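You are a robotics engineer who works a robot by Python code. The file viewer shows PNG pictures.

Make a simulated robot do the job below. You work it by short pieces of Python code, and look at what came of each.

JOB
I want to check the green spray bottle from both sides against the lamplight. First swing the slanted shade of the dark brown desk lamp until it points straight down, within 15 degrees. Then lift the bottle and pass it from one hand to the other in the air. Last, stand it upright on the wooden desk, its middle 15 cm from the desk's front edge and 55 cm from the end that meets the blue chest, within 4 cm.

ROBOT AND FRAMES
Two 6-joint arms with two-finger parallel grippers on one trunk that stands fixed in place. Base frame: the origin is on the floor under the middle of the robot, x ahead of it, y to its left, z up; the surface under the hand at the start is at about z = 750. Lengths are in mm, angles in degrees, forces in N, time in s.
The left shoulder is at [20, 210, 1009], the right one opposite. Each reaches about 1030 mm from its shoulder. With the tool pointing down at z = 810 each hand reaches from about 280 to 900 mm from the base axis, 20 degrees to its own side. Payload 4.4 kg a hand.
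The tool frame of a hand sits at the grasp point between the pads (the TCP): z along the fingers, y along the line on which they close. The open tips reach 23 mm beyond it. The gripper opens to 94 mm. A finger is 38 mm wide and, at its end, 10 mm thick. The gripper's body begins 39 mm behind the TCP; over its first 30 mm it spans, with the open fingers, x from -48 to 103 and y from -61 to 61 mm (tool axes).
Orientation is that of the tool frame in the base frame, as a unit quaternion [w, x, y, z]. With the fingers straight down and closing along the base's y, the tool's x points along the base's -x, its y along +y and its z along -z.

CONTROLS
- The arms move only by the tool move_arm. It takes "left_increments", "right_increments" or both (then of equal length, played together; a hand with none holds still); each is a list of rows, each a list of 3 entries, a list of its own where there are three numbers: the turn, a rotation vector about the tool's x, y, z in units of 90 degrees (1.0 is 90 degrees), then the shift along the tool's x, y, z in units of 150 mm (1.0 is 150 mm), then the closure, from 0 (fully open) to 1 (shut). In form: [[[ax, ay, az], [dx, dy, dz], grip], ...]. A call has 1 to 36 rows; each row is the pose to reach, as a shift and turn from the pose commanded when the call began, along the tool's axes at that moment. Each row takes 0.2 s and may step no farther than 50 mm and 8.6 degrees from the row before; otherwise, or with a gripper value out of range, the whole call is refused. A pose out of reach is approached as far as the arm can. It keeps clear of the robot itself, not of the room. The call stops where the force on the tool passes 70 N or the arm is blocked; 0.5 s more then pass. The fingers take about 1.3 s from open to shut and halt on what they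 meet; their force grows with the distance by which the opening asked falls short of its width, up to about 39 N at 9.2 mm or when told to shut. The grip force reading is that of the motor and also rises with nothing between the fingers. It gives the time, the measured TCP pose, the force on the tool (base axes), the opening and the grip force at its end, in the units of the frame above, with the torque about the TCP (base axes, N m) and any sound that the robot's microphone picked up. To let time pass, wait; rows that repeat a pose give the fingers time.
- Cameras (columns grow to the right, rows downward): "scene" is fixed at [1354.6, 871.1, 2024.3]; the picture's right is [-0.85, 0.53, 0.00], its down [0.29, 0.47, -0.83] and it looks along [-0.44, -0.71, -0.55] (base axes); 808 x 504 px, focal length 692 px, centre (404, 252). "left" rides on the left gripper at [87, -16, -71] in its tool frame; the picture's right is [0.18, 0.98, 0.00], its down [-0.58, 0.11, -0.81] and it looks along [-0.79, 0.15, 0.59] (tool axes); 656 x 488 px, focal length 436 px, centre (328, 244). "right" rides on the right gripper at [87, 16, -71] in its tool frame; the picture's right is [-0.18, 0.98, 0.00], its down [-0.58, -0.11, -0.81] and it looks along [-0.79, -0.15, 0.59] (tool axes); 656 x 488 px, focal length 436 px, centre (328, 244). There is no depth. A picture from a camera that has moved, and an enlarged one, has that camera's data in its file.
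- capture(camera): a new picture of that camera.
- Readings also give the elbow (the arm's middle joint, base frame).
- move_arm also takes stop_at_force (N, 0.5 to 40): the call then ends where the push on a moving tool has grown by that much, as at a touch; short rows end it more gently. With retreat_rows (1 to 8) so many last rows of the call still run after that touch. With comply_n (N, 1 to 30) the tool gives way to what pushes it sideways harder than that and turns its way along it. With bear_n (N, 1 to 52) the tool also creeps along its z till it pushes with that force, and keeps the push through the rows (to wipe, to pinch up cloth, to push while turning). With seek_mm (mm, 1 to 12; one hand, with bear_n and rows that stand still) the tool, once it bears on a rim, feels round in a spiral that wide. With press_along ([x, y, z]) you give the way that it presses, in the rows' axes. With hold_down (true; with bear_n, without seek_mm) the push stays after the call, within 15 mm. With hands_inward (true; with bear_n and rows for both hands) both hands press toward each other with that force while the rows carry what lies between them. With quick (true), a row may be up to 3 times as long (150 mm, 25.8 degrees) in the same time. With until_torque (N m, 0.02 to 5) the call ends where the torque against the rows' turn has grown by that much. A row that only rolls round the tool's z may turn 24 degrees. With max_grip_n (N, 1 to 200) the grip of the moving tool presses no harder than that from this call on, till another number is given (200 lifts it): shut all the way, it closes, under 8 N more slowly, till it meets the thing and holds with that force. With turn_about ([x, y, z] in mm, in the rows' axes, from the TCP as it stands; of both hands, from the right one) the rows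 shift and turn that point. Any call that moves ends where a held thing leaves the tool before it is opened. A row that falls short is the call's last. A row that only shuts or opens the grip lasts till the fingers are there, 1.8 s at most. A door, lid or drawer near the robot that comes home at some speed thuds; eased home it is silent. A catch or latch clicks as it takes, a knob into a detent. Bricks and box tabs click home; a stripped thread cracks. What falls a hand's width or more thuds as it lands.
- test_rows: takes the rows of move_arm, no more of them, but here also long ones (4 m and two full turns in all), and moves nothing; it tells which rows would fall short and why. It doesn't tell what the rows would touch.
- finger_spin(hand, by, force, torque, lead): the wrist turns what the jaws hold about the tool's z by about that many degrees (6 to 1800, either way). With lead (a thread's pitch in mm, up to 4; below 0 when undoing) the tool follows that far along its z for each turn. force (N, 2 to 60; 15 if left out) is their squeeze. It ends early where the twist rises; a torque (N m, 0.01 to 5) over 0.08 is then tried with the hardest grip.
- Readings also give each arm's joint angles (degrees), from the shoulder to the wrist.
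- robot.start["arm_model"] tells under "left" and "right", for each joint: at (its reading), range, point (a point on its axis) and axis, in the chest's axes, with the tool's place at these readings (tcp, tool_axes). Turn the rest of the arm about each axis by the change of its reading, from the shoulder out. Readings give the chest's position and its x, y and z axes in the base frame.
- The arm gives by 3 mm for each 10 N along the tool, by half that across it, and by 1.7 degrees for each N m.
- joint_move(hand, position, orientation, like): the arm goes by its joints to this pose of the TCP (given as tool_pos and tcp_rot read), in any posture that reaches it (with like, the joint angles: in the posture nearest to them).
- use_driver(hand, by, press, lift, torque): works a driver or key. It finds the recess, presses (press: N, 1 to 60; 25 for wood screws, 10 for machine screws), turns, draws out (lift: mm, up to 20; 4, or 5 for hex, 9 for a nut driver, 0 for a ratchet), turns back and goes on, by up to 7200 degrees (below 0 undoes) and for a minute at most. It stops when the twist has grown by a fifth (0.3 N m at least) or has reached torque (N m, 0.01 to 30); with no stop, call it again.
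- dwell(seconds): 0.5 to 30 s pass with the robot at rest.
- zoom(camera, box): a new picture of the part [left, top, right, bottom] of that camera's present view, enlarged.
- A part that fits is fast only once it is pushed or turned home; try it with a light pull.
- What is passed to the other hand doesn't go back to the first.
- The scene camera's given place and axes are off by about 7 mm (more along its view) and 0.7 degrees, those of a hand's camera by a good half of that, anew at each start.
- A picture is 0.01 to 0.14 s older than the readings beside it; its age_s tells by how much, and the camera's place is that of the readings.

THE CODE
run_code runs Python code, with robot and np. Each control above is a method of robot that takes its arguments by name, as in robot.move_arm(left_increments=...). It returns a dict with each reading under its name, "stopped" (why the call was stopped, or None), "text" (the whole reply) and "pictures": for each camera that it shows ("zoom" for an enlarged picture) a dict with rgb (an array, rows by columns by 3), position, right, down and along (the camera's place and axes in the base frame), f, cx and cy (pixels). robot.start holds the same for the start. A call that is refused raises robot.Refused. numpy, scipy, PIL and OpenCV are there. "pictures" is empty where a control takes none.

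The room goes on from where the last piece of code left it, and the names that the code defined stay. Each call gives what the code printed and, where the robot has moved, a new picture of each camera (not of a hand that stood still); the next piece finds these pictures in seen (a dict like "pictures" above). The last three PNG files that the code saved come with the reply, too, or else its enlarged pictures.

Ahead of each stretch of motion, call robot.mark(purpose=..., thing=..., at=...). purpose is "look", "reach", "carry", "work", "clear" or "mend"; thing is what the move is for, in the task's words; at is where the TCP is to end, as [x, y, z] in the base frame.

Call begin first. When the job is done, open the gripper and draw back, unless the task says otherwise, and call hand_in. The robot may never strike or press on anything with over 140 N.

Request:
begin()

```text
The code runs in /workdir/runs/start0.
t: 0.0
left_tool_pos: [364.7, -46.9, 1442.9]
left_tcp_rot: [0.0, 0.221, 0.975, -0.002]
left_wrist_force: [-1.0, -1.1, 0.1]
left_torque: [-0.03, 0.02, 0.0]
left_gripper_width: 93.7
left_gripper_force: 0.0
left_joint angles: [-59.6, 19.2, 0.0, 70.2, -10.5, 107.8, 32.3]
left_elbow: [117.5, 201.2, 1470.3]
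right_tool_pos: [440.3, -501.1, 1357.8]
right_tcp_rot: [0.001, 0.22, 0.975, 0.001]
right_wrist_force: [0.8, 0.3, -0.2]
right_torque: [0.02, 0.01, 0.01]
right_gripper_width: 94.3
right_gripper_force: 0.1
right_joint angles: [3.7, 3.8, 0.0, 75.9, -20.1, 98.3, 18.5]
right_elbow: [90.6, -374.6, 1443.1]
chest position: [-0.9, 0.1, 1008.4]
chest axes: [[1.0, 0.0, 0.0], [0.0, 1.0, 0.0], [0.0, 0.0, 1.0]]
at 0 s; pictures: scene, right, left
```

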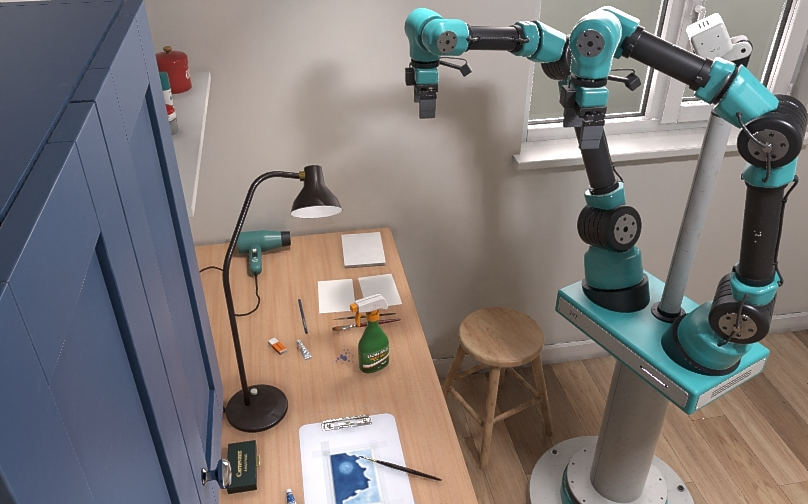

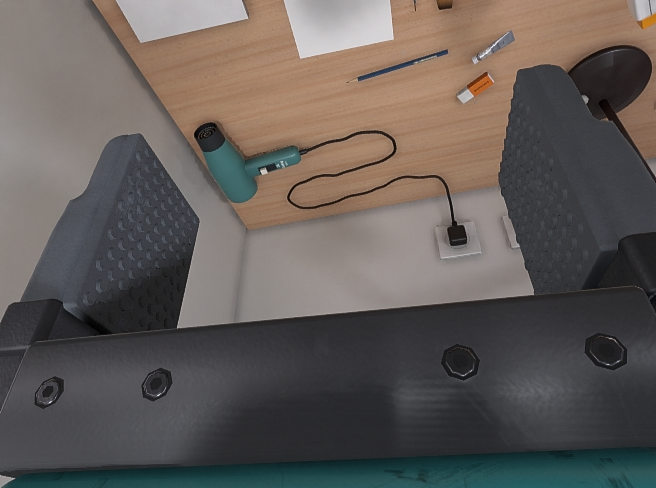

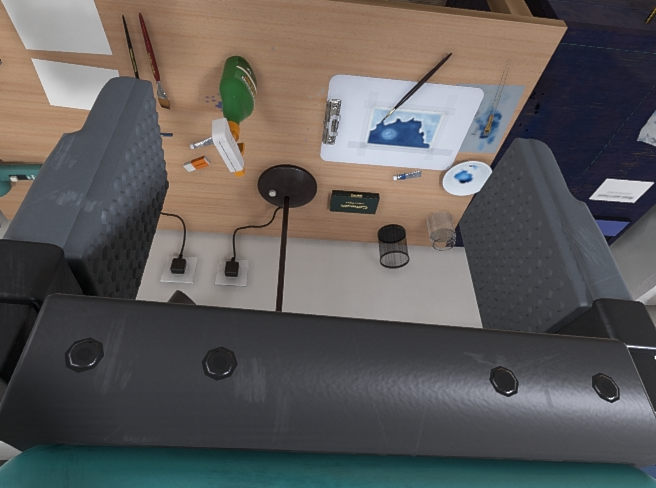

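```python
import numpy as np, json
from PIL import Image
print(robot.start.keys())
for k,p in robot.start['pictures'].items():
    print(k,{a:b for a,b in p.items() if a!='rgb'})
print(robot.start['arm_model'])
S0=robot.start['pictures']
def zoom(cam,box,name):
    r=robot.zoom(camera=cam,box=box)
    p=r['pictures']['zoom']
    Image.fromarray(p['rgb']).save(name+'.png')
    print(name,p['rgb'].shape,{a:b for a,b in p.items() if a!='rgb'})
    return p
z1=zoom('scene',[240,140,380,240],'z1')
z2=zoom('scene',[310,275,450,385],'z2')
z3=zoom('scene',[180,140,520,504],'z3')
```

```text
dict_keys(['stopped', 'text', 't', 'left_tool_pos', 'left_tcp_rot', 'left_wrist_force', 'left_torque', 'left_gripper_width', 'left_gripper_force', 'left_joint angles', 'left_elbow', 'right_tool_pos', 'right_tcp_rot', 'right_wrist_force', 'right_torque', 'right_gripper_width', 'right_gripper_force', 'right_joint angles', 'right_elbow', 'chest position', 'chest axes', 'pictures', 'arm_model'])
scene {'position': array([1354.6,  871.1, 2024.3]), 'right': array([-0.8496,  0.5275,  0.    ]), 'down': array([ 0.2921,  0.4705, -0.8326]), 'along': array([-0.4392, -0.7074, -0.5538]), 'f': 692.4, 'cx': 404.0, 'cy': 252.0, 'age_s': 0.114}
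right {'position': array([ 366.9, -450.2, 1429.2]), 'right': array([0.5898, 0.8075, 0.0014]), 'down': array([ 0.4767, -0.3496,  0.8066]), 'along': array([ 0.6518, -0.475 , -0.5911]), 'f': 435.9, 'cx': 328.0, 'cy': 244.0, 'age_s': 0.101}
left {'position': array([ 279.3,  -24.3, 1514.3]), 'right': array([ 0.2591,  0.9658, -0.002 ]), 'down': array([ 0.5719, -0.1517,  0.8062]), 'along': array([ 0.7783, -0.21  , -0.5917]), 'f': 435.9, 'cx': 328.0, 'cy': 244.0, 'age_s': 0.102}
{'left': {'at': [-59.62, 19.17, 0.0, 70.17, -10.46, 107.8, 32.28], 'range': [[-129.0, 129.0], [-84.0, 118.0], [0.0, 0.0], [2.0, 147.0], [-164.0, 164.0], [-115.0, 115.0], [-172.0, 172.0]], 'point': [[20.0, 148.4, -167.7], [20.0, 209.6, 0.0], [43.3, 217.7, 138.1], [117.3, 200.6, 459.1], [177.0, 119.5, 533.8], [364.2, -46.1, 611.0], [364.2, -46.2, 541.0]], 'axis': [[0.0, 0.3429, 0.9394], [0.8627, 0.4751, -0.1734], [0.0, 0.0, 0.0], [0.8627, 0.4751, -0.1734], [-0.5058, 0.8064, -0.3066], [0.8473, 0.5312, -0.0006], [0.0, 0.0011, 1.0]], 'slides': [False, False, False, False, False, False, False], 'tcp': [364.2, -46.3, 434.0], 'tool_axes': [[-0.9016, 0.4326, -0.0004], [0.4326, 0.9016, -0.0009], [0.0, -0.0011, -1.0]]}, 'right': {'at': [3.67, 3.81, 0.0, 75.88, -20.14, 98.34, 18.55], 'range': [[-129.0, 129.0], [-84.0, 118.0], [0.0, 0.0], [2.0, 147.0], [-164.0, 164.0], [-115.0, 115.0], [-172.0, 172.0]], 'point': [[20.0, -148.4, -167.7], [20.0, -209.6, 0.0], [29.3, -258.2, 131.3], [91.8, -373.0, 434.1], [200.9, -400.7, 489.6], [439.6, -501.1, 526.4], [439.7, -501.0, 456.4]], 'axis': [[0.0, 0.3429, -0.9394], [0.064, 0.9374, 0.3422], [0.0, 0.0, 0.0], [0.064, 0.9374, 0.3422], [0.9819, -0.1205, 0.1465], [0.1216, 0.9926, 0.0016], [0.0016, 0.0014, -1.0]], 'slides': [False, False, False, False, False, False, False], 'tcp': [439.9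, -500.9, 349.4], 'tool_axes': [[-0.9023, 0.431, -0.0009], [0.4311, 0.9023, 0.002], [0.0016, 0.0014, -1.0]]}}
z1 (504, 808, 3) {'position': array([1354.6,  871.1, 2024.3]), 'right': array([-0.8496,  0.5275,  0.    ]), 'down': array([ 0.2921,  0.4705, -0.8326]), 'along': array([-0.4392, -0.7074, -0.5538]), 'f': 3489.5, 'cx': 877.8, 'cy': 564.5, 'age_s': 0.114}
z2 (504, 808, 3) {'position': array([1354.6,  871.1, 2024.3]), 'right': array([-0.8496,  0.5275,  0.    ]), 'down': array([ 0.2921,  0.4705, -0.8326]), 'along': array([-0.4392, -0.7074, -0.5538]), 'f': 3172.3, 'cx': 514.0, 'cy': -105.4, 'age_s': 0.114}
z3 (504, 808, 3) {'position': array([1354.6,  871.1, 2024.3]), 'right': array([-0.8496,  0.5275,  0.    ]), 'down': array([ 0.2921,  0.4705, -0.8326]), 'along': array([-0.4392, -0.7074, -0.5538]), 'f': 958.7, 'cx': 478.8, 'cy': 155.1, 'age_s': 0.114}
at 0 s; pictures: z1.png, z2.png, z3.png
```

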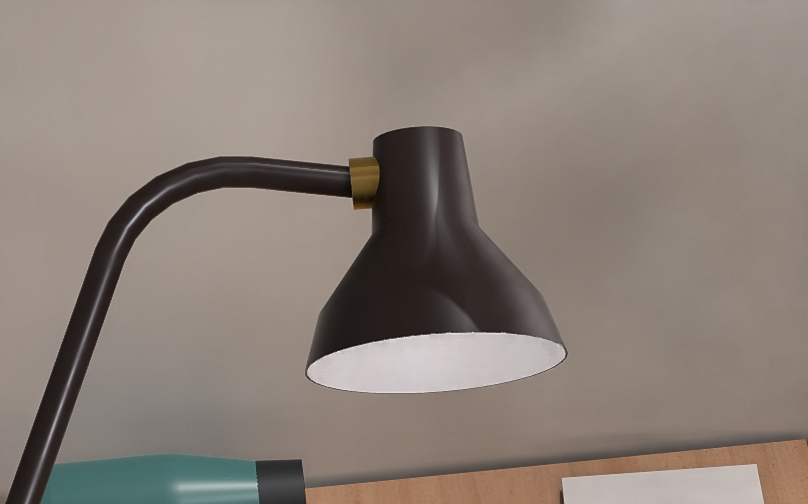

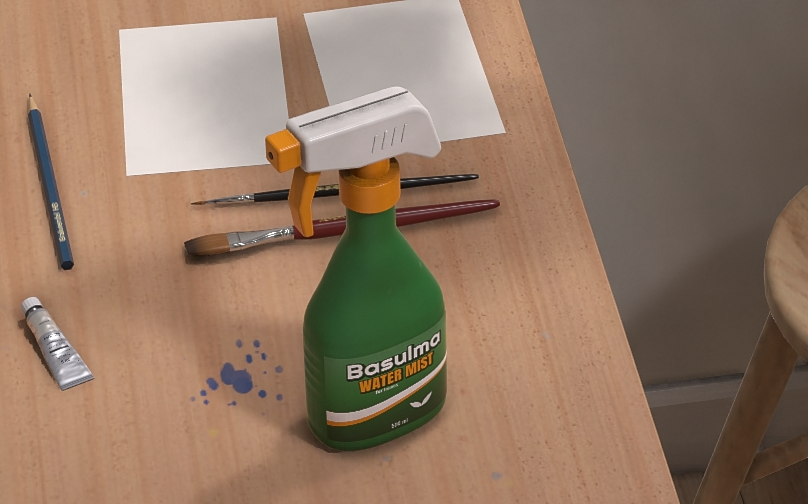

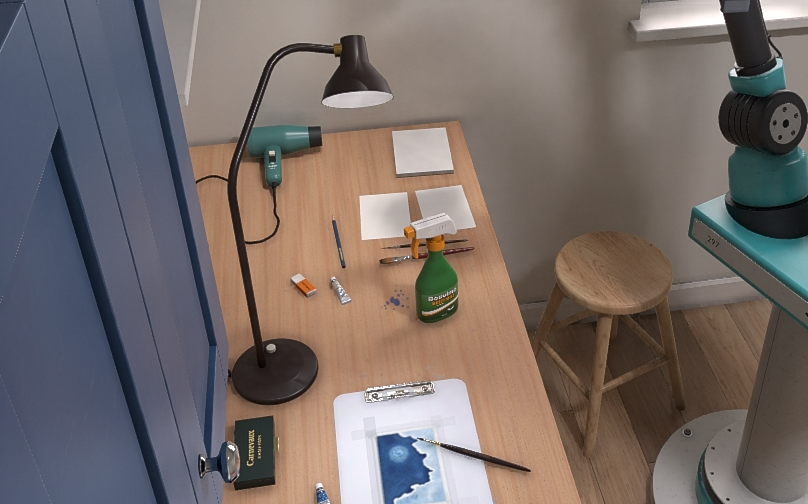

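```python
z4=zoom('left',[150,30,370,200],'z4')
z5=zoom('left',[120,150,360,330],'z5')
z6=zoom('left',[380,0,656,260],'z6')
```

```text
z4 (488, 656, 3) {'position': array([ 279.3,  -24.3, 1514.3]), 'right': array([ 0.2591,  0.9658, -0.002 ]), 'down': array([ 0.5719, -0.1517,  0.8062]), 'along': array([ 0.7783, -0.21  , -0.5917]), 'f': 1251.2, 'cx': 523.2, 'cy': 614.3, 'age_s': 0.102}
z5 (488, 656, 3) {'position': array([ 279.3,  -24.3, 1514.3]), 'right': array([ 0.2591,  0.9658, -0.002 ]), 'down': array([ 0.5719, -0.1517,  0.8062]), 'along': array([ 0.7783, -0.21  , -0.5917]), 'f': 1181.7, 'cx': 566.6, 'cy': 254.8, 'age_s': 0.102}
z6 (488, 656, 3) {'position': array([ 279.3,  -24.3, 1514.3]), 'right': array([ 0.2591,  0.9658, -0.002 ]), 'down': array([ 0.5719, -0.1517,  0.8062]), 'along': array([ 0.7783, -0.21  , -0.5917]), 'f': 818.1, 'cx': 40.4, 'cy': 458.0, 'age_s': 0.102}
at 0 s; pictures: z4.png, z5.png, z6.png
```

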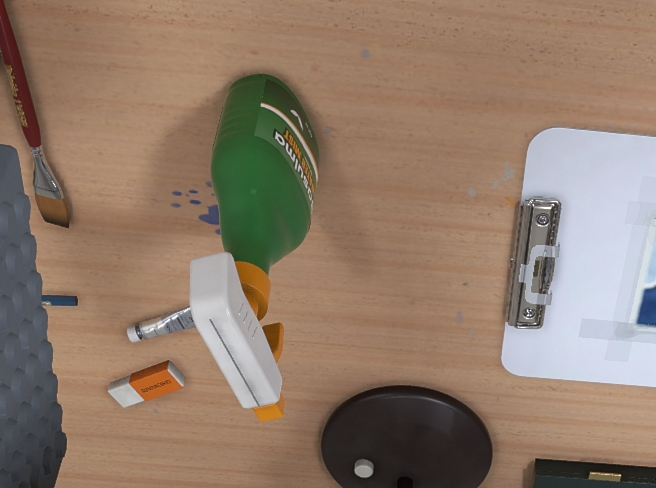

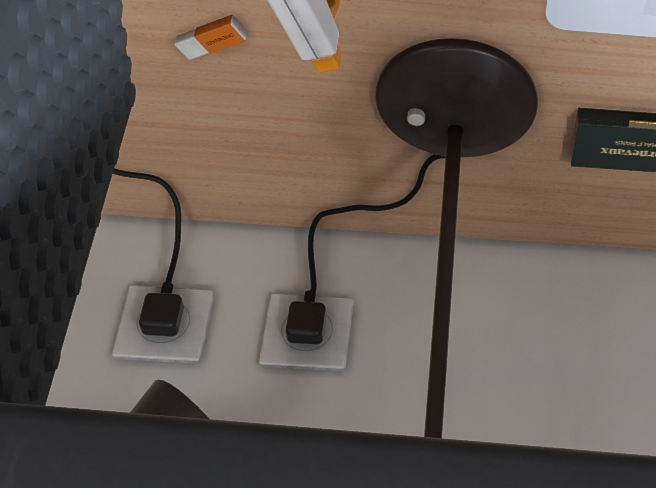

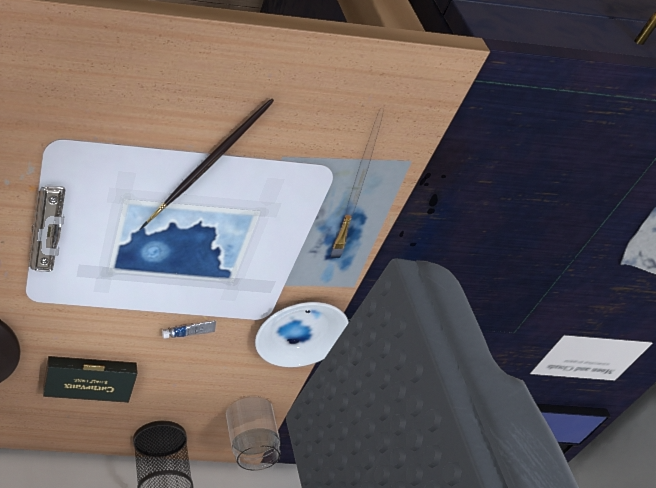

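```python
np.set_printoptions(precision=2,suppress=True,linewidth=160)
def ray(p,u,v):
    d=p['along']+p['right']*(u-p['cx'])/p['f']+p['down']*(v-p['cy'])/p['f']
    return np.array(p['position'],float),d/np.linalg.norm(d)
def onz(p,u,v,z=750):
    o,d=ray(p,u,v); return o+d*(z-o[2])/d[2]
def proj(p,X):
    X=np.asarray(X,float)-p['position']
    w=X@p['along']
    return np.stack([p['cx']+p['f']*(X@p['right'])/w,p['cy']+p['f']*(X@p['down'])/w],-1)
def tri(*obs):
    A=np.zeros((3,3));b=np.zeros(3);rs=[]
    for p,u,v in obs:
        o,d=ray(p,u,v);M=np.eye(3)-np.outer(d,d);A+=M;b+=M@o;rs.append((o,M))
    X=np.linalg.solve(A,b)
    return X,[round(float(np.linalg.norm(M@(X-o))),1) for o,M in rs]
sc,L0,R0=S0['scene'],S0['left'],S0['right']
print('switch',tri((z3,271,348),(z5,416,117),(z4,364,468)))
print('pencil end',tri((z2,67,266),(z4,77,301),(R0,447,52)))
print('tube cap',tri((z2,30,303),(z4,133,334),(R0,475,61)))
print('eraser',tri((z3,303,285),(z4,146,384),(R0,476,87)))
print('nozzle',tri((z2,271,155),(z4,271,418)))
print('paint spot',tri((z2,497,475),(z4,365,53)))
print('brush tip',tri((z3,529,470),(z6,271,101)))
print('pole base',tri((z3,261,364),(z5,455,128)))
for nm,(p,u,v) in dict(cornerL=(z6,489,52),frontL1=(z6,200,19),frontL2=(z6,20,0),endL1=(z6,420,170),endL2=(z6,355,288),endL3=(z6,280,440),back1=(z5,110,214),back2=(z5,650,253),
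   sf1=(z3,458,122),sf2=(z2,520,0),sf3=(z2,677,504),sf4=(sc,478,504),sb=(z3,192,146),Rc=(R0,247,229)).items():
    print(nm,onz(p,u,v))
```

```text
switch (array([1013.79, -369.  ,  777.86]), [12.1, 5.8, 6.2])
pencil end (array([ 799.14, -523.99,  759.89]), [11.5, 7.0, 5.4])
tube cap (array([ 835.22, -493.81,  768.26]), [12.9, 7.3, 5.9])
eraser (array([ 889.54, -512.44,  762.14]), [13.9, 6.1, 7.9])
nozzle (array([ 763.77, -317.52,  973.82]), [6.1, 6.1])
paint spot (array([ 670.67, -239.06,  759.86]), [6.4, 6.4])
brush tip (array([761.43,  74.51, 762.91]), [4.5, 4.5])
pole base (array([1043.05, -344.77,  776.44]), [10.7, 10.7])
cornerL [769.3  279.66 750.  ]
frontL1 [668.62  20.32 750.  ]
frontL2 [ 610.28 -133.6   750.  ]
endL1 [887.29 229.94 750.  ]
endL2 [1042.7   169.71  750.  ]
endL3 [1333.74   71.17  750.  ]
back1 [1092.61 -738.18  750.  ]
back2 [1304.75 -206.79  750.  ]
sf1 [ 308.93 -912.95  750.  ]
sf2 [ 409.82 -642.75  750.  ]
sf3 [ 592.7  -182.12  750.  ]
sf4 [724.47 157.55 750.  ]
sb [  916.19 -1158.99   750.  ]
Rc [  943.73 -1122.71   750.  ]
at 0 s; pictures: none, as the robot has not moved
```

```python
z7=zoom('scene',[200,350,330,440],'z7')
z8=zoom('right',[430,0,656,180],'z8')
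z9=zoom('scene',[190,140,380,440],'z9')
```

```text
z7 (504, 808, 3) {'position': array([1354.6,  871.1, 2024.3]), 'right': array([-0.85,  0.53,  0.  ]), 'down': array([ 0.29,  0.47, -0.83]), 'along': array([-0.44, -0.71, -0.55]), 'f': 3877.2, 'cx': 1182.4, 'cy': -548.8, 'age_s': 0.114}
z8 (488, 656, 3) {'position': array([ 366.9, -450.2, 1429.2]), 'right': array([0.59, 0.81, 0.  ]), 'down': array([ 0.48, -0.35,  0.81]), 'along': array([ 0.65, -0.47, -0.59]), 'f': 1181.7, 'cx': -233.2, 'cy': 661.5, 'age_s': 0.101}
z9 (504, 808, 3) {'position': array([1354.6,  871.1, 2024.3]), 'right': array([-0.85,  0.53,  0.  ]), 'down': array([ 0.29,  0.47, -0.83]), 'along': array([-0.44, -0.71, -0.55]), 'f': 1163.2, 'cx': 603.9, 'cy': 188.2, 'age_s': 0.114}
at 0 s; pictures: z7.png, z8.png, z9.png
```

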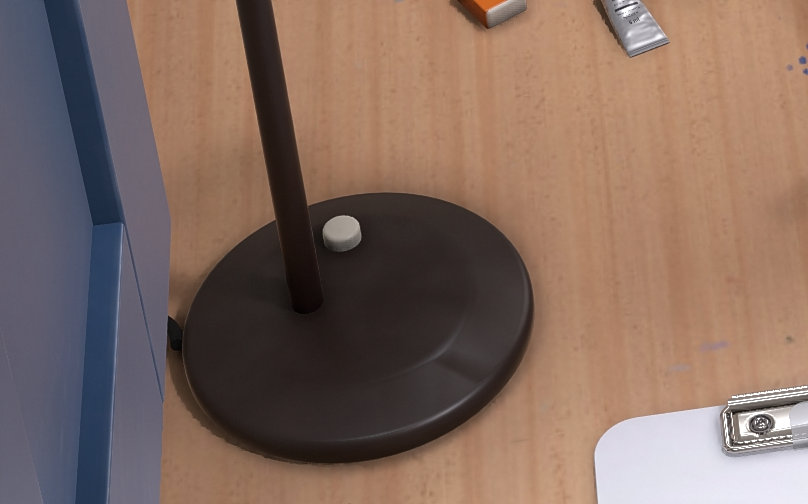

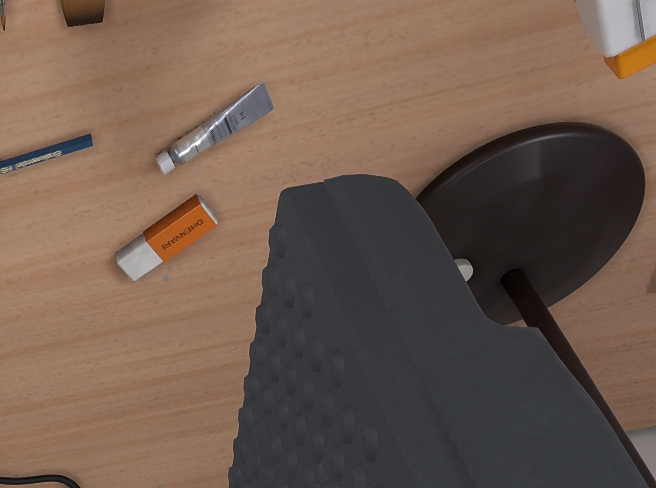

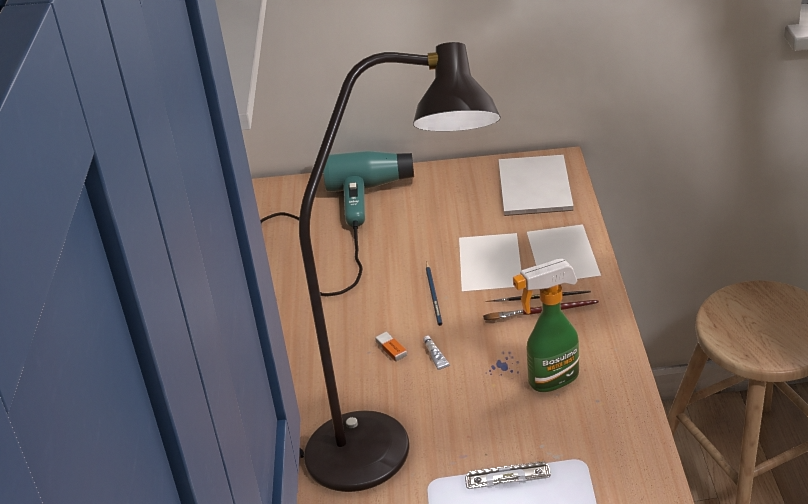

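```python
z10=zoom('scene',[370,0,510,130],'z10')
z11=zoom('scene',[530,0,670,160],'z11')
z12=zoom('right',[100,0,480,280],'z12')
```

```text
z10 (504, 808, 3) {'position': array([1354.6,  871.1, 2024.3]), 'right': array([-0.85,  0.53,  0.  ]), 'down': array([ 0.29,  0.47, -0.83]), 'along': array([-0.44, -0.71, -0.55]), 'f': 2684.2, 'cx': 264.4, 'cy': 977.0, 'age_s': 0.114}
z11 (504, 808, 3) {'position': array([1354.6,  871.1, 2024.3]), 'right': array([-0.85,  0.53,  0.  ]), 'down': array([ 0.29,  0.47, -0.83]), 'along': array([-0.44, -0.71, -0.55]), 'f': 2180.9, 'cx': -213.4, 'cy': 793.8, 'age_s': 0.114}
z12 (488, 656, 3) {'position': array([ 366.9, -450.2, 1429.2]), 'right': array([0.59, 0.81, 0.  ]), 'down': array([ 0.48, -0.35,  0.81]), 'along': array([ 0.65, -0.47, -0.59]), 'f': 752.5, 'cx': 393.6, 'cy': 421.2, 'age_s': 0.101}
at 0 s; pictures: z10.png, z11.png, z12.png
```

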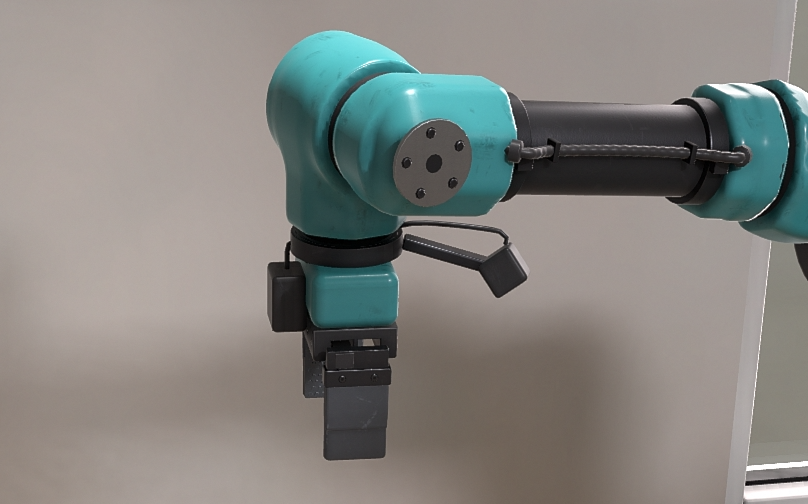

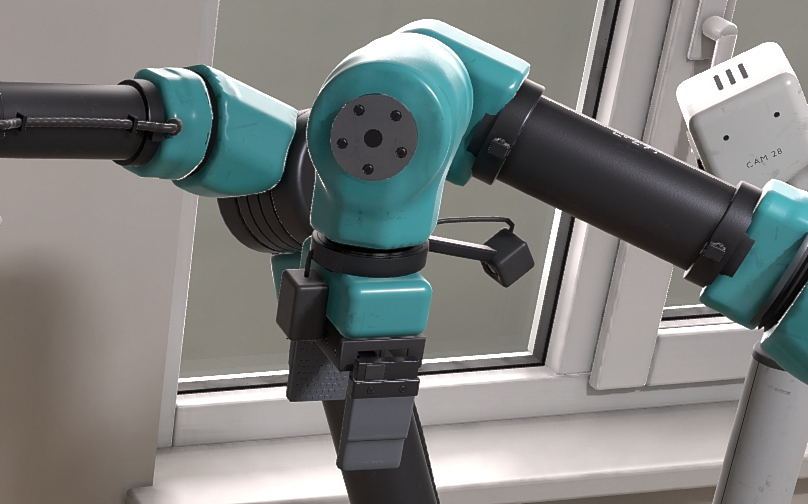

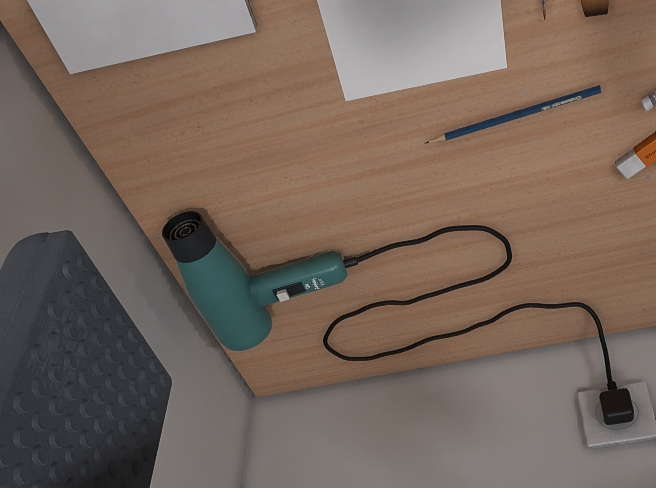

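```python
z13=zoom('scene',[215,400,455,504],'z13')
z14=zoom('left',[300,40,480,220],'z14')
z15=zoom('left',[0,0,240,200],'z15')
```

```text
z13 (504, 808, 3) {'position': array([1354.6,  871.1, 2024.3]), 'right': array([-0.85,  0.53,  0.  ]), 'down': array([ 0.29,  0.47, -0.83]), 'along': array([-0.44, -0.71, -0.55]), 'f': 2331.0, 'cx': 636.3, 'cy': -344.4, 'age_s': 0.114}
z14 (488, 656, 3) {'position': array([ 279.3,  -24.3, 1514.3]), 'right': array([ 0.26,  0.97, -0.  ]), 'down': array([ 0.57, -0.15,  0.81]), 'along': array([ 0.78, -0.21, -0.59]), 'f': 1181.7, 'cx': 159.9, 'cy': 553.1, 'age_s': 0.102}
z15 (488, 656, 3) {'position': array([ 279.3,  -24.3, 1514.3]), 'right': array([ 0.26,  0.97, -0.  ]), 'down': array([ 0.57, -0.15,  0.81]), 'along': array([ 0.78, -0.21, -0.59]), 'f': 1063.5, 'cx': 800.3, 'cy': 595.4, 'age_s': 0.102}
at 0 s; pictures: z13.png, z14.png, z15.png
```

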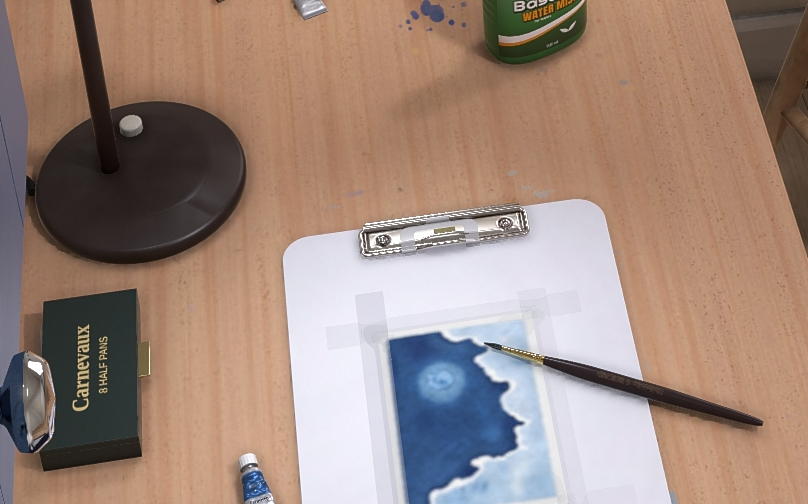

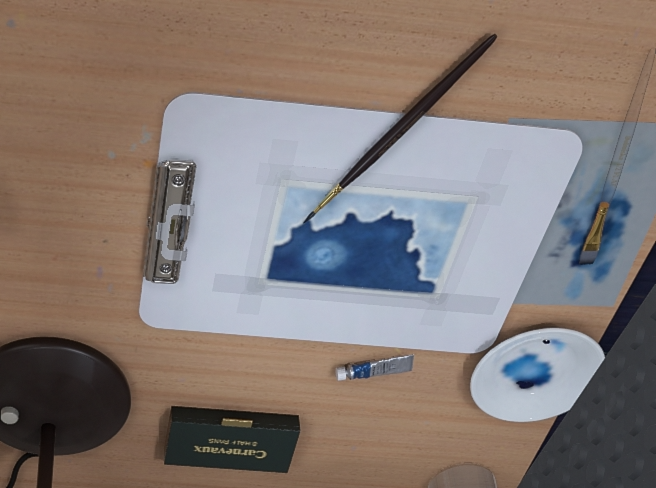

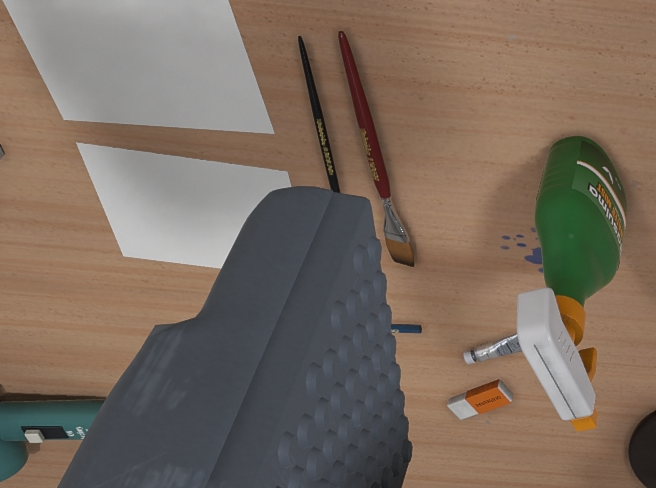

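```python
from scipy.spatial.transform import Rotation as Rot
from scipy.optimize import least_squares
def q2R(q): return Rot.from_quat([q[1],q[2],q[3],q[0]]).as_matrix()
def R2q(R):
    q=Rot.from_matrix(R).as_quat(); return [q[3],q[0],q[1],q[2]]
for p in [sc,z1,z2,z3,z7,z9,z10,z11,z13]: p['cam']='scene'
for p in [L0,z4,z5,z6,z14,z15]: p['cam']='left'
for p in [R0,z8,z12]: p['cam']='right'
CAL={k:np.zeros(6) for k in ['scene','left','right']}
def C(p,cal=None):
    c=(cal or CAL)[p['cam']]
    M=np.stack([p['right'],p['down'],p['along']],1)
    M2=M@Rot.from_rotvec(np.radians(c[3:])).as_matrix()
    q=dict(p);q['position']=p['position']+M@c[:3];q['right'],q['down'],q['along']=M2.T
    return q
st=robot.start
PL,RL=np.array(st['left_tool_pos']),q2R(st['left_tcp_rot'])
PR,RR=np.array(st['right_tool_pos']),q2R(st['right_tcp_rot'])
for t in [(-19,57,23),(19,57,23),(-19,-47,23)]:
    print(proj(z10,PR+RR@t),proj(z11,PL+RL@t))
# name: (obs, height over desk or None)
PTS={
'switch':([(z7,341,226),(z5,415.5,118.5),(z4,363.5,470)],None),
'pencil end':([(z2,67,266),(z4,77,301),(z8,92,140)],3.5),
'pencil tip':([(z2,30,94),(z12,425,143)],3.5),
'tubeA':([(z2,94,378),(z8,264,82)],None),
'tubeB':([(z2,62,390),(z8,274,109),],None),
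'spot':([(z2,497,475),(z4,365,53)],0),
'brush':([(z13,762,423),(z14,495,35)],None),
'screw1':([(z13,506,223),(z14,178,180)],None),
'screw2':([(z13,383,240),(z14,166,269)],None),
'moon':([(z13,440,381),(z14,322,255)],None),
'paperA':([(z2,119.5,30),(z15,123,256),(z12,346,100)],0.3),
'paperB':([(z2,127.5,175),(z12,507,68)],0.3),
'paperC':([(z2,276.5,18),(z15,76,143)],0.3),
'paperD':([(z2,304,13),(z15,64,120)],0.3),
'redbrush':([(z2,500,203),(z15,341,31)],None),
'blackbrush':([(z2,480,176),(z15,300,36)],None),
'boxA':([(z13,43,302),(z14,164,464)],None),
'padA':([(z9,499,159),(z12,71,73)],None),
'padB':([(z9,503,211),(z12,254,32)],None),
}
FIX=[((z10,355,459),PR+RR@[0,56,23]),((z11,370,468.5),PL+RL@[0,56,23]),((z10,304,398),PR+RR@[-18,-47,23]),((z11,287,401),PL+RL@[-18,-47,23])]
def bundle():
    names=list(PTS)
    X0=np.array([tri(*PTS[n][0])[0] for n in names])
    def res(x):
        cal={'scene':x[:6],'left':x[6:12],'right':x[12:18]}
        zd=x[18];X=x[19:].reshape(-1,3);r=[]
        r+=list(cal['scene']/[5,5,9,.5,.5,.5])+list(cal['left']/[3,3,4,.3,.3,.3])+list(cal['right']/[3,3,4,.3,.3,.3])+[(zd-750)/8]
        for n,Xi in zip(names,X):
            for p,u,v in PTS[n][0]:
                q=C(p,cal);d=(Xi-q['position'])@q['along']
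                r+=list((proj(q,Xi)-[u,v])*d/q['f']/1.0)
            if PTS[n][1] is not None: r.append((Xi[2]-zd-PTS[n][1])/0.7)
        for (p,u,v),Xi in FIX:
            q=C(p,cal);d=(Xi-q['position'])@q['along']
            r+=list((proj(q,Xi)-[u,v])*d/q['f']/1.5)
        return np.array(r)
    s=least_squares(res,np.r_[np.zeros(18),750,X0.ravel()])
    x=s.x
    CAL.update({'scene':x[:6],'left':x[6:12],'right':x[12:18]})
    print(CAL,x[18],'cost',s.cost,'max',np.abs(s.fun).max())
    cov=np.linalg.inv(s.jac.T@s.jac);print('sd',np.sqrt(np.diag(cov))[:19])
    for n in names: print(n,tri(*[(C(p),u,v) for p,u,v in PTS[n][0]]))
    return x[18]
ZD=bundle()
```

```text
[328. 495.] [334.32 499.02]
[387.2  492.39] [392.9  496.16]
[307.56 432.73] [284.95 430.15]
{'scene': array([-0.2 ,  5.01, 14.96, -0.45,  0.09, -0.02]), 'left': array([ 0.32, -0.28, -1.13, -0.17,  0.01,  0.23]), 'right': array([ 0.4 ,  0.63,  1.44, -0.11, -0.03,  0.24])} 746.8528099111195 cost 7.095074591166656 max 1.6626086244478677
sd [4.03 3.45 5.15 0.12 0.14 0.17 2.57 2.63 2.32 0.19 0.18 0.15 2.77 2.57 3.21 0.21 0.24 0.18 3.41]
switch (array([1017.17, -366.58,  774.67]), [1.0, 0.5, 0.6])
pencil end (array([ 804.29, -521.96,  749.82]), [0.2, 0.1, 0.0])
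pencil tip (array([ 752.01, -689.32,  750.22]), [0.2, 0.2])
tubeA (array([ 832.31, -426.28,  747.42]), [0.2, 0.2])
tubeB (array([ 852.4 , -426.73,  747.47]), [0.3, 0.3])
spot (array([ 675.05, -235.81,  747.24]), [0.1, 0.1])
brush (array([765.74,  81.92, 754.86]), [0.2, 0.2])
screw1 (array([ 823.02, -155.6 ,  753.52]), [0.4, 0.4])
screw2 (array([ 904.2 , -186.85,  753.94]), [0.1, 0.1])
moon (array([925.99, -60.95, 750.76]), [0.3, 0.3])
paperA (array([ 669.83, -725.99,  746.68]), [0.1, 0.2, 0.2])
paperB (array([ 733.79, -583.93,  747.72]), [0.2, 0.2])
paperC (array([ 574.34, -682.54,  747.  ]), [0.3, 0.3])
paperD (array([ 556.47, -676.23,  747.85]), [0.1, 0.1])
redbrush (array([ 551.99, -431.86,  752.3 ]), [0.2, 0.2])
blackbrush (array([ 547.88, -462.56,  750.88]), [0.1, 0.1])
boxA (array([1128.39, -248.78,  766.  ]), [0.2, 0.2])
padA (array([ 492.81, -907.46,  759.16]), [0.3, 0.3])
padB (array([ 567.66, -747.41,  755.45]), [0.5, 0.5])
at 0 s; pictures: none, as the robot has not moved
```

```python
import cv2
def zoom(cam,box,name,quiet=True):
    r=robot.zoom(camera=cam,box=box)
    p=r['pictures']['zoom'];p['cam']=cam
    Image.fromarray(p['rgb']).save(name+'.png')
    return p
z16=zoom('left',[130,255,240,335],'z16')
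z17=zoom('scene',[245,148,380,232],'z17')
print('pole base',tri((C(z7),307,302),(C(z5),455.5,131),(C(z8),512,278)))
for nm,(p,u,v) in dict(cornerL=(z6,489,52),frontL1=(z6,200,19),frontL2=(z6,20,0),endL1=(z6,420,170),endL2=(z6,355,288),endL3=(z6,280,440),back1=(z5,110,214),back2=(z5,650,253),
   sf1=(z3,458,122),sf2=(z2,520,0),sf3=(z2,677,504),sf4=(sc,478,504),sb=(z3,192,146),Rc=(z12,254,397)).items():
    print(nm,onz(C(p),u,v,ZD))
def circ(P):
    P=np.array(P)[:,:2];A=np.c_[2*P,np.ones(len(P))];s=np.linalg.lstsq(A,(P**2).sum(1),rcond=None)[0]
    return s[:2],np.sqrt(s[2]+s[0]**2+s[1]**2)
print(circ([onz(C(z7),u,v,ZD+10) for u,v in [(390,193),(534,305),(183,345),(330,461),(480,213),(215,272),(490,400),(220,425)]]))
print(circ([onz(C(z5),u,v,ZD+10) for u,v in [(376,90),(455,38),(538,100),(460,156),(400,52),(515,58),(400,138),(515,140)]]))
```

```text
pole base (array([1045.55, -337.51,  770.59]), [0.3, 0.8, 0.6])
cornerL [775.82 283.41 746.85]
frontL1 [673.23  22.15 746.85]
frontL2 [ 613.9  -132.6   746.85]
endL1 [894.9  233.12 746.85]
endL2 [1051.93  172.15  746.85]
endL3 [1346.56   72.16  746.85]
back1 [1098.13 -742.2   746.85]
back2 [1315.61 -208.37  746.85]
sf1 [ 326.58 -875.51  746.85]
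sf2 [ 424.14 -613.41  746.85]
sf3 [ 601.95 -164.47  746.85]
sf4 [730.72 168.35 746.85]
sb [  921.49 -1117.49   746.85]
Rc [  951.8  -1130.41   746.85]
(array([1026.47, -327.07]), np.float64(76.37912877161534))
(array([1021.45, -328.9 ]), np.float64(76.58732945747151))
at 0 s; pictures: z16.png, z17.png
```

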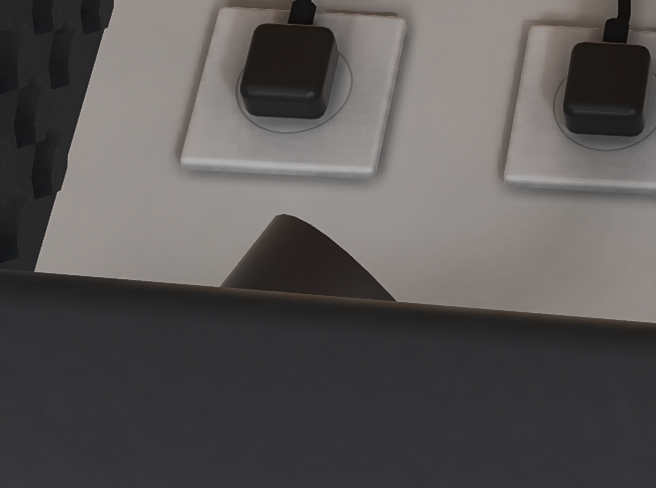

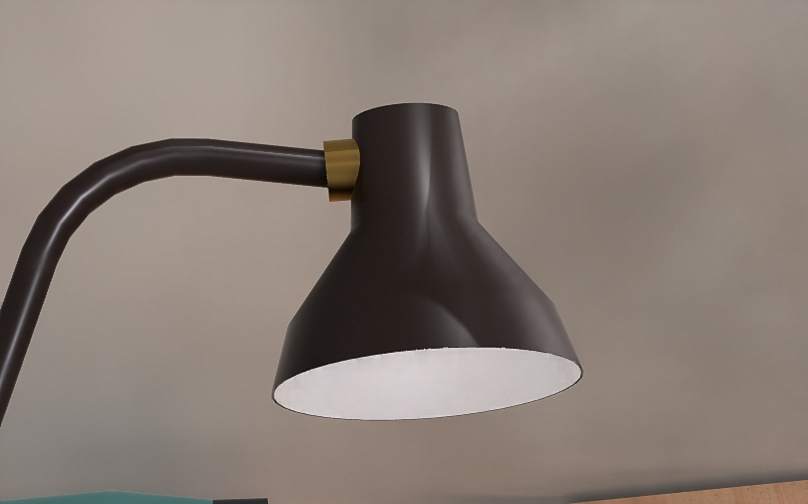

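```python
im=z17['rgb'].astype(float).mean(2)
m=(im>175).astype(np.uint8)
n,lab=cv2.connectedComponents(m);m=(lab==lab[385,430]).astype(np.uint8)
cnt=max(cv2.findContours(m,cv2.RETR_EXTERNAL,cv2.CHAIN_APPROX_NONE)[0],key=len)[:,0,:].astype(float)
print(cv2.fitEllipse(cnt.astype(np.float32)),len(cnt))
def unit(v): v=np.asarray(v,float);return v/np.linalg.norm(v)
def ring(c,n,r,N=720):
    n=unit(n);a=unit(np.cross(n,[1,0,0.01]));b=np.cross(n,a);t=np.linspace(0,2*np.pi,N)
    return c+r*(np.outer(np.cos(t),a)+np.outer(np.sin(t),b))
def dcurve(P,Q):
    A=Q[:-1];B=Q[1:]-A
    t=np.clip(((P[:,None]-A)*B).sum(2)/(B*B).sum(1),0,1)
    return np.linalg.norm(P[:,None]-A-t[...,None]*B,axis=2).min(1)
rimL=np.array([(284,214),(300,219),(320,231),(350,255),(375,278),(397,300)],float)
def res(x):
    c=x[:3];n=[x[3],x[4],-1];r=x[5]
    return np.r_[dcurve(cnt[::8]+.5,proj(C(z17),ring(c,n,r-0.8))),dcurve(rimL,proj(C(z16),ring(c,n,r)))]
o,d=ray(C(z17),428,384)
s=least_squares(res,np.r_[o+d*1500,0.4,1,55]);x=s.x
print(x,s.cost,unit([x[3],x[4],-1]),np.degrees(np.arctan(np.hypot(x[3],x[4]))),np.degrees(np.arctan2(x[3],x[4])),s.fun[-6:])
RIMC,RIMN,RIMR=x[:3],unit([x[3],x[4],-1]),x[5]
def onplane(p,u,v,P0,n):
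    o,d=ray(p,u,v);return o+d*((P0-o)@n)/(d@n)
PB=np.array([1045.5,-337.5,770])
for ang in (18,21,24):
    e=np.array([np.sin(np.radians(ang)),np.cos(np.radians(ang)),0])
    print(ang,[onplane(C(z17),u,v,PB,e) for u,v in [(200,157),(326,168),(357,171),(410,175)]],onplane(C(z9),307,215,PB,e))
```

```text
((426.72540283203125, 383.2394104003906), (67.14249420166016, 306.058837890625), 85.54755401611328) 629
[ 810.99 -370.9  1217.91    0.37    0.87   57.35] 5.182096294661334 [ 0.27  0.63 -0.73] 43.30147912201885 23.107895122328728 [0.11 0.79 0.96 0.95 0.43 0.26]
18 [array([ 917.91, -296.04, 1376.31]), array([ 879.35, -283.51, 1367.16]), array([ 869.75, -280.4 , 1364.77]), array([ 853.21, -275.02, 1361.09])] [1038.41 -335.2  1171.8 ]
21 [array([ 920.36, -289.47, 1379.91]), array([ 882.82, -275.05, 1371.92]), array([ 873.5 , -271.47, 1369.82]), array([ 857.45, -265.31, 1366.64])] [1038.51 -334.82 1172.06]
24 [array([ 922.82, -282.88, 1383.53]), array([ 886.28, -266.61, 1376.66]), array([ 877.23, -262.58, 1374.86]), array([ 861.66, -255.65, 1372.16])] [1038.61 -334.43 1172.33]
at 0 s; pictures: none, as the robot has not moved
```

```python
from scipy.ndimage import map_coordinates
def width(p,u,v,du,dv,half=32,alongpx=8):
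    im=p['rgb'].astype(float).mean(2)
    t=unit([du,dv]);nrm=np.array([-t[1],t[0]])
    ws=[];cs=[]
    for a in np.linspace(-alongpx,alongpx,17):
        s=np.linspace(-half,half,half*20+1)
        P=np.array([u,v])+a*t+np.outer(s,nrm)
        g=map_coordinates(im,[P[:,1],P[:,0]],order=1)
        gr=np.convolve(np.gradient(g),np.ones(15)/15,'same')
        i=np.argmin(gr[:len(s)//2]);j=len(s)//2+np.argmax(gr[len(s)//2:])
        def cen(k):
            w=np.abs(gr[k-15:k+16]);return (s[k-15:k+16]*w).sum()/w.sum()
        a0,a1=cen(i),cen(j)
        A=np.array([u,v])+a*t+a0*nrm;B=np.array([u,v])+a*t+a1*nrm
        cs.append((A,B))
    A=np.array([c[0] for c in cs]);B=np.array([c[1] for c in cs])
    q=C(p);M=(A+B)/2
    nn=unit(np.cross(ray(q,*M[:4].mean(0))[1],ray(q,*M[-4:].mean(0))[1]))
    w=np.median([abs((ray(q,*a)[1]-ray(q,*b)[1])@nn) for a,b in zip(A,B)])
    return w,ray(q,*M.mean(0))
z18=zoom('scene',[170,220,305,304],'z18')
for p,u,v,du,dv in [(z7,282,160,.18,1),(z7,262,40,.18,1),(z17,290,164,1,.09),(z17,240,159,1,.09),(z17,25,305,-.37,1)]:
    w,(o,d)=width(p,u,v,du,dv)
    tp=((PB-o)[:2]@d[:2])/(d[:2]@d[:2])
    print(u,v,w,'diam if on pole',w*tp,'pos if 14',o+d*14/w,'if 15',o+d*15/w)
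def over(p,curves,name,col=(255,0,0)):
    im=p['rgb'].copy()
    for c in curves:
        c=np.atleast_2d(c);q=proj(C(p),c)
        if len(q)==1: cv2.circle(im,tuple(int(round(a)) for a in q[0]),3,col,1)
        else: cv2.polylines(im,[np.round(q*8).astype(np.int32)],False,col,1,cv2.LINE_AA,3)
    Image.fromarray(im).save(name+'.png')
over(z16,[ring(RIMC,RIMN,RIMR),ring(RIMC-22*RIMN,RIMN,50)],'o1')
over(z17,[ring(RIMC,RIMN,RIMR),ring(RIMC-25*RIMN,RIMN,50),ring(RIMC-58*RIMN,RIMN,23),ring(RIMC-100*RIMN,RIMN,20)],'o2')
```

```text
282 160 0.008004735266078384 diam if on pole 13.566562784036027 pos if 14 [1035.83 -375.86  817.61] if 15 [1013.41 -464.33  732.31]
262 40 0.008272133501446989 diam if on pole 13.644256682041997 pos if 14 [1037.69 -368.82  893.73] if 15 [1015.4  -456.79  813.87]
290 164 0.008645238437657054 diam if on pole 11.953982378917777 pos if 14 [ 816.54 -472.3  1266.32] if 15 [ 778.46 -567.66 1213.06]
240 159 0.008648150489134997 diam if on pole 11.964141170714687 pos if 14 [ 833.48 -480.14 1269.68] if 15 [ 796.61 -576.06 1216.67]
25 305 0.008718025430976746 diam if on pole 12.310964512316028 pos if 14 [ 926.82 -477.9  1235.56] if 15 [ 896.61 -573.67 1180.11]
at 0 s; pictures: z18.png, o1.png, o2.png
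```

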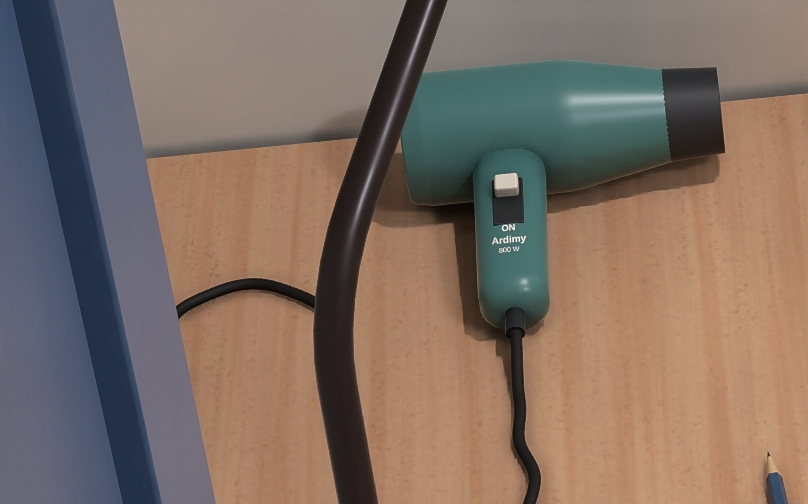

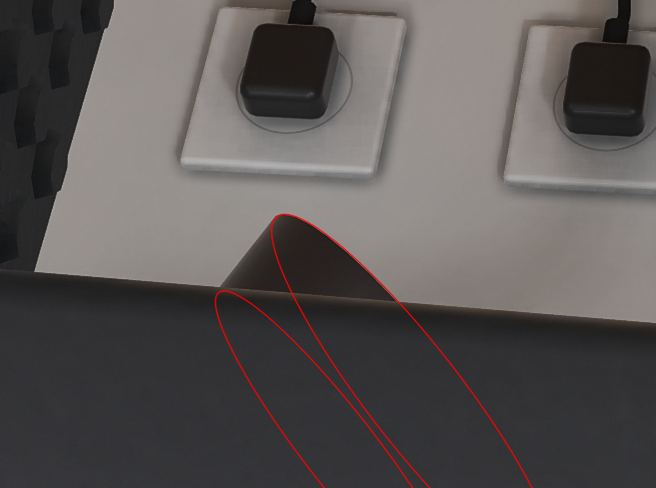

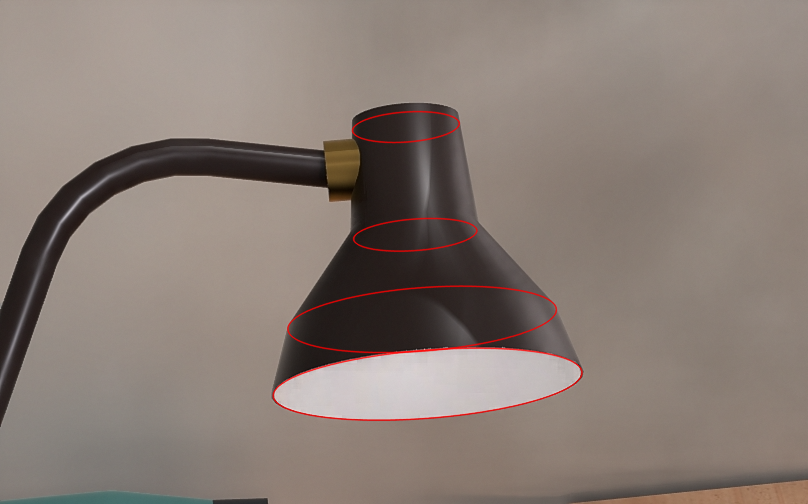

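```python
z19=zoom('scene',[305,290,440,378],'z19')
z20=zoom('left',[160,50,310,180],'z20')
z21=zoom('right',[560,0,656,72],'z21')
```

```text
at 0 s; pictures: z19.png, z20.png, z21.png
```

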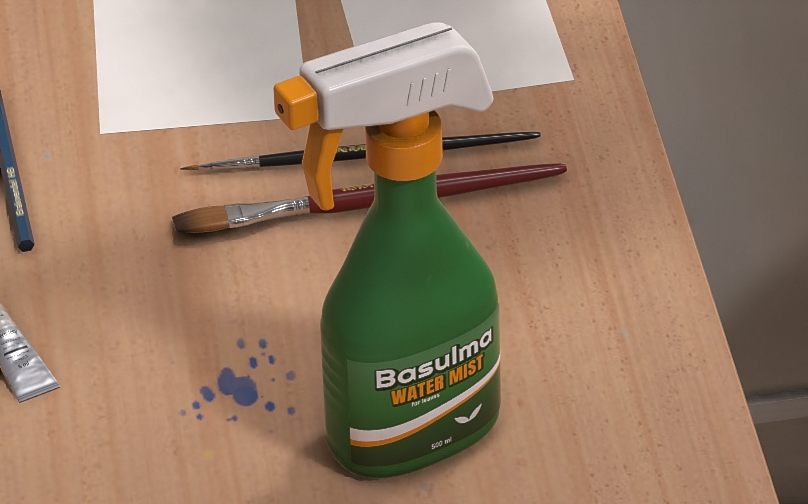

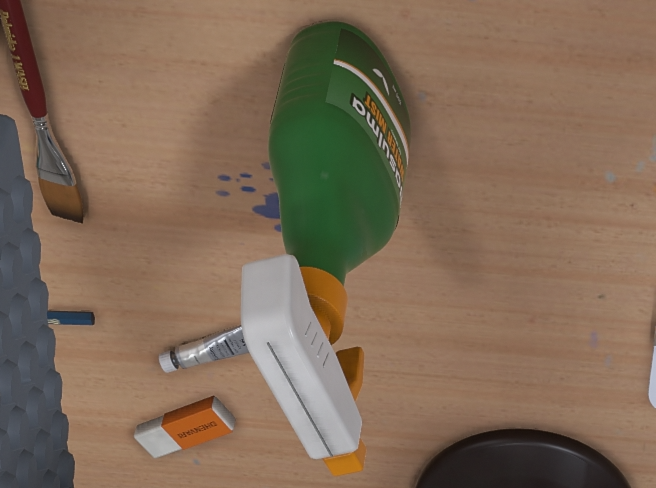

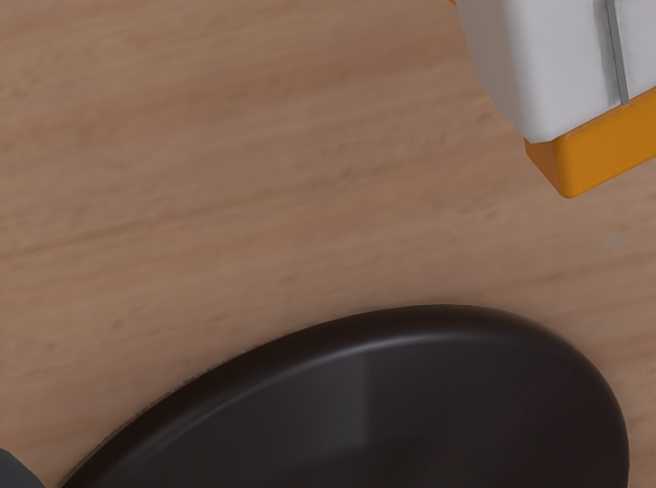

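```python
A,e1=tri((C(z19),316,72),(C(z20),331,456),(C(z21),625,103));B,e2=tri((C(z19),451,28),(C(z20),267,342))
print(A,e1,B,e2)
bd=unit((A-B)*[1,1,0]);bn=np.array([-bd[1],bd[0],0]);print('yaw',np.degrees(np.arctan2(bd[1],bd[0])))
cap=onplane(C(z19),404.5,145,A,bn);print('cap',cap)
BC=np.array([cap[0],cap[1],ZD])
def bl(X): X=X-BC;return np.array([X@bd,X@bn,X[2]])
for nm,(u,v,off) in dict(nozzle=(279,108,0),headfrontbot=(326,131,13),headrearbot=(492,108,13),headreartop=(480,57,13),headmidbot=(447,105,13),trigtip=(327,209,5),trigfront=(304,165,-5),capbot=(404,160,0),captop=(404,127,0),neckL=(375,190,0),neckR=(437,188,0),bodyL=(321,325,0),bodyR=(499,290,0)).items():
    print(nm,bl(onplane(C(z19),u,v,A+bn*off,bn)))
def sup(h,a,b,n=2.6,c=None,d=None):
    c=BC if c is None else c; d=bd if d is None else d; e=np.array([-d[1],d[0],0])
    t=np.linspace(0,2*np.pi,200);x=a*np.sign(np.cos(t))*abs(np.cos(t))**(2/n);y=b*np.sign(np.sin(t))*abs(np.sin(t))**(2/n)
    return c+np.outer(x,d)+np.outer(y,e)+[0,0,h]
cur=[sup(0,39,24,3),sup(6,42,27,3),sup(100,42,27,3),sup(155,14,14,2),sup(168,17,17,2),sup(186,17,17,2)]
over(z19,cur,'o1');over(z20,cur,'o2')
```

```text
[ 748.67 -313.38  974.11] [0.5, 0.6, 0.9] [ 683.2  -313.76  970.44] [0.1, 0.1]
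yaw 0.326330747098375
cap [ 707.81 -313.62  916.58]
nozzle [ 59.73   0.   215.79]
headfrontbot [ 44.76  13.   205.83]
headrearbot [-36.71  13.   183.42]
headreartop [-31.12  13.   213.79]
headmidbot [-14.27  13.   194.66]
trigtip [ 41.82   5.   155.94]
trigfront [ 46.73  -5.   175.58]
capbot [  0.48  -0.   161.54]
captop [ -0.03   0.   179.74]
neckL [ 15.34  -0.   151.22]
neckR [-15.66  -0.   138.55]
bodyL [44.82 -0.   87.13]
bodyR [-46.64   0.    64.66]
at 0 s; pictures: o1.png, o2.png
```

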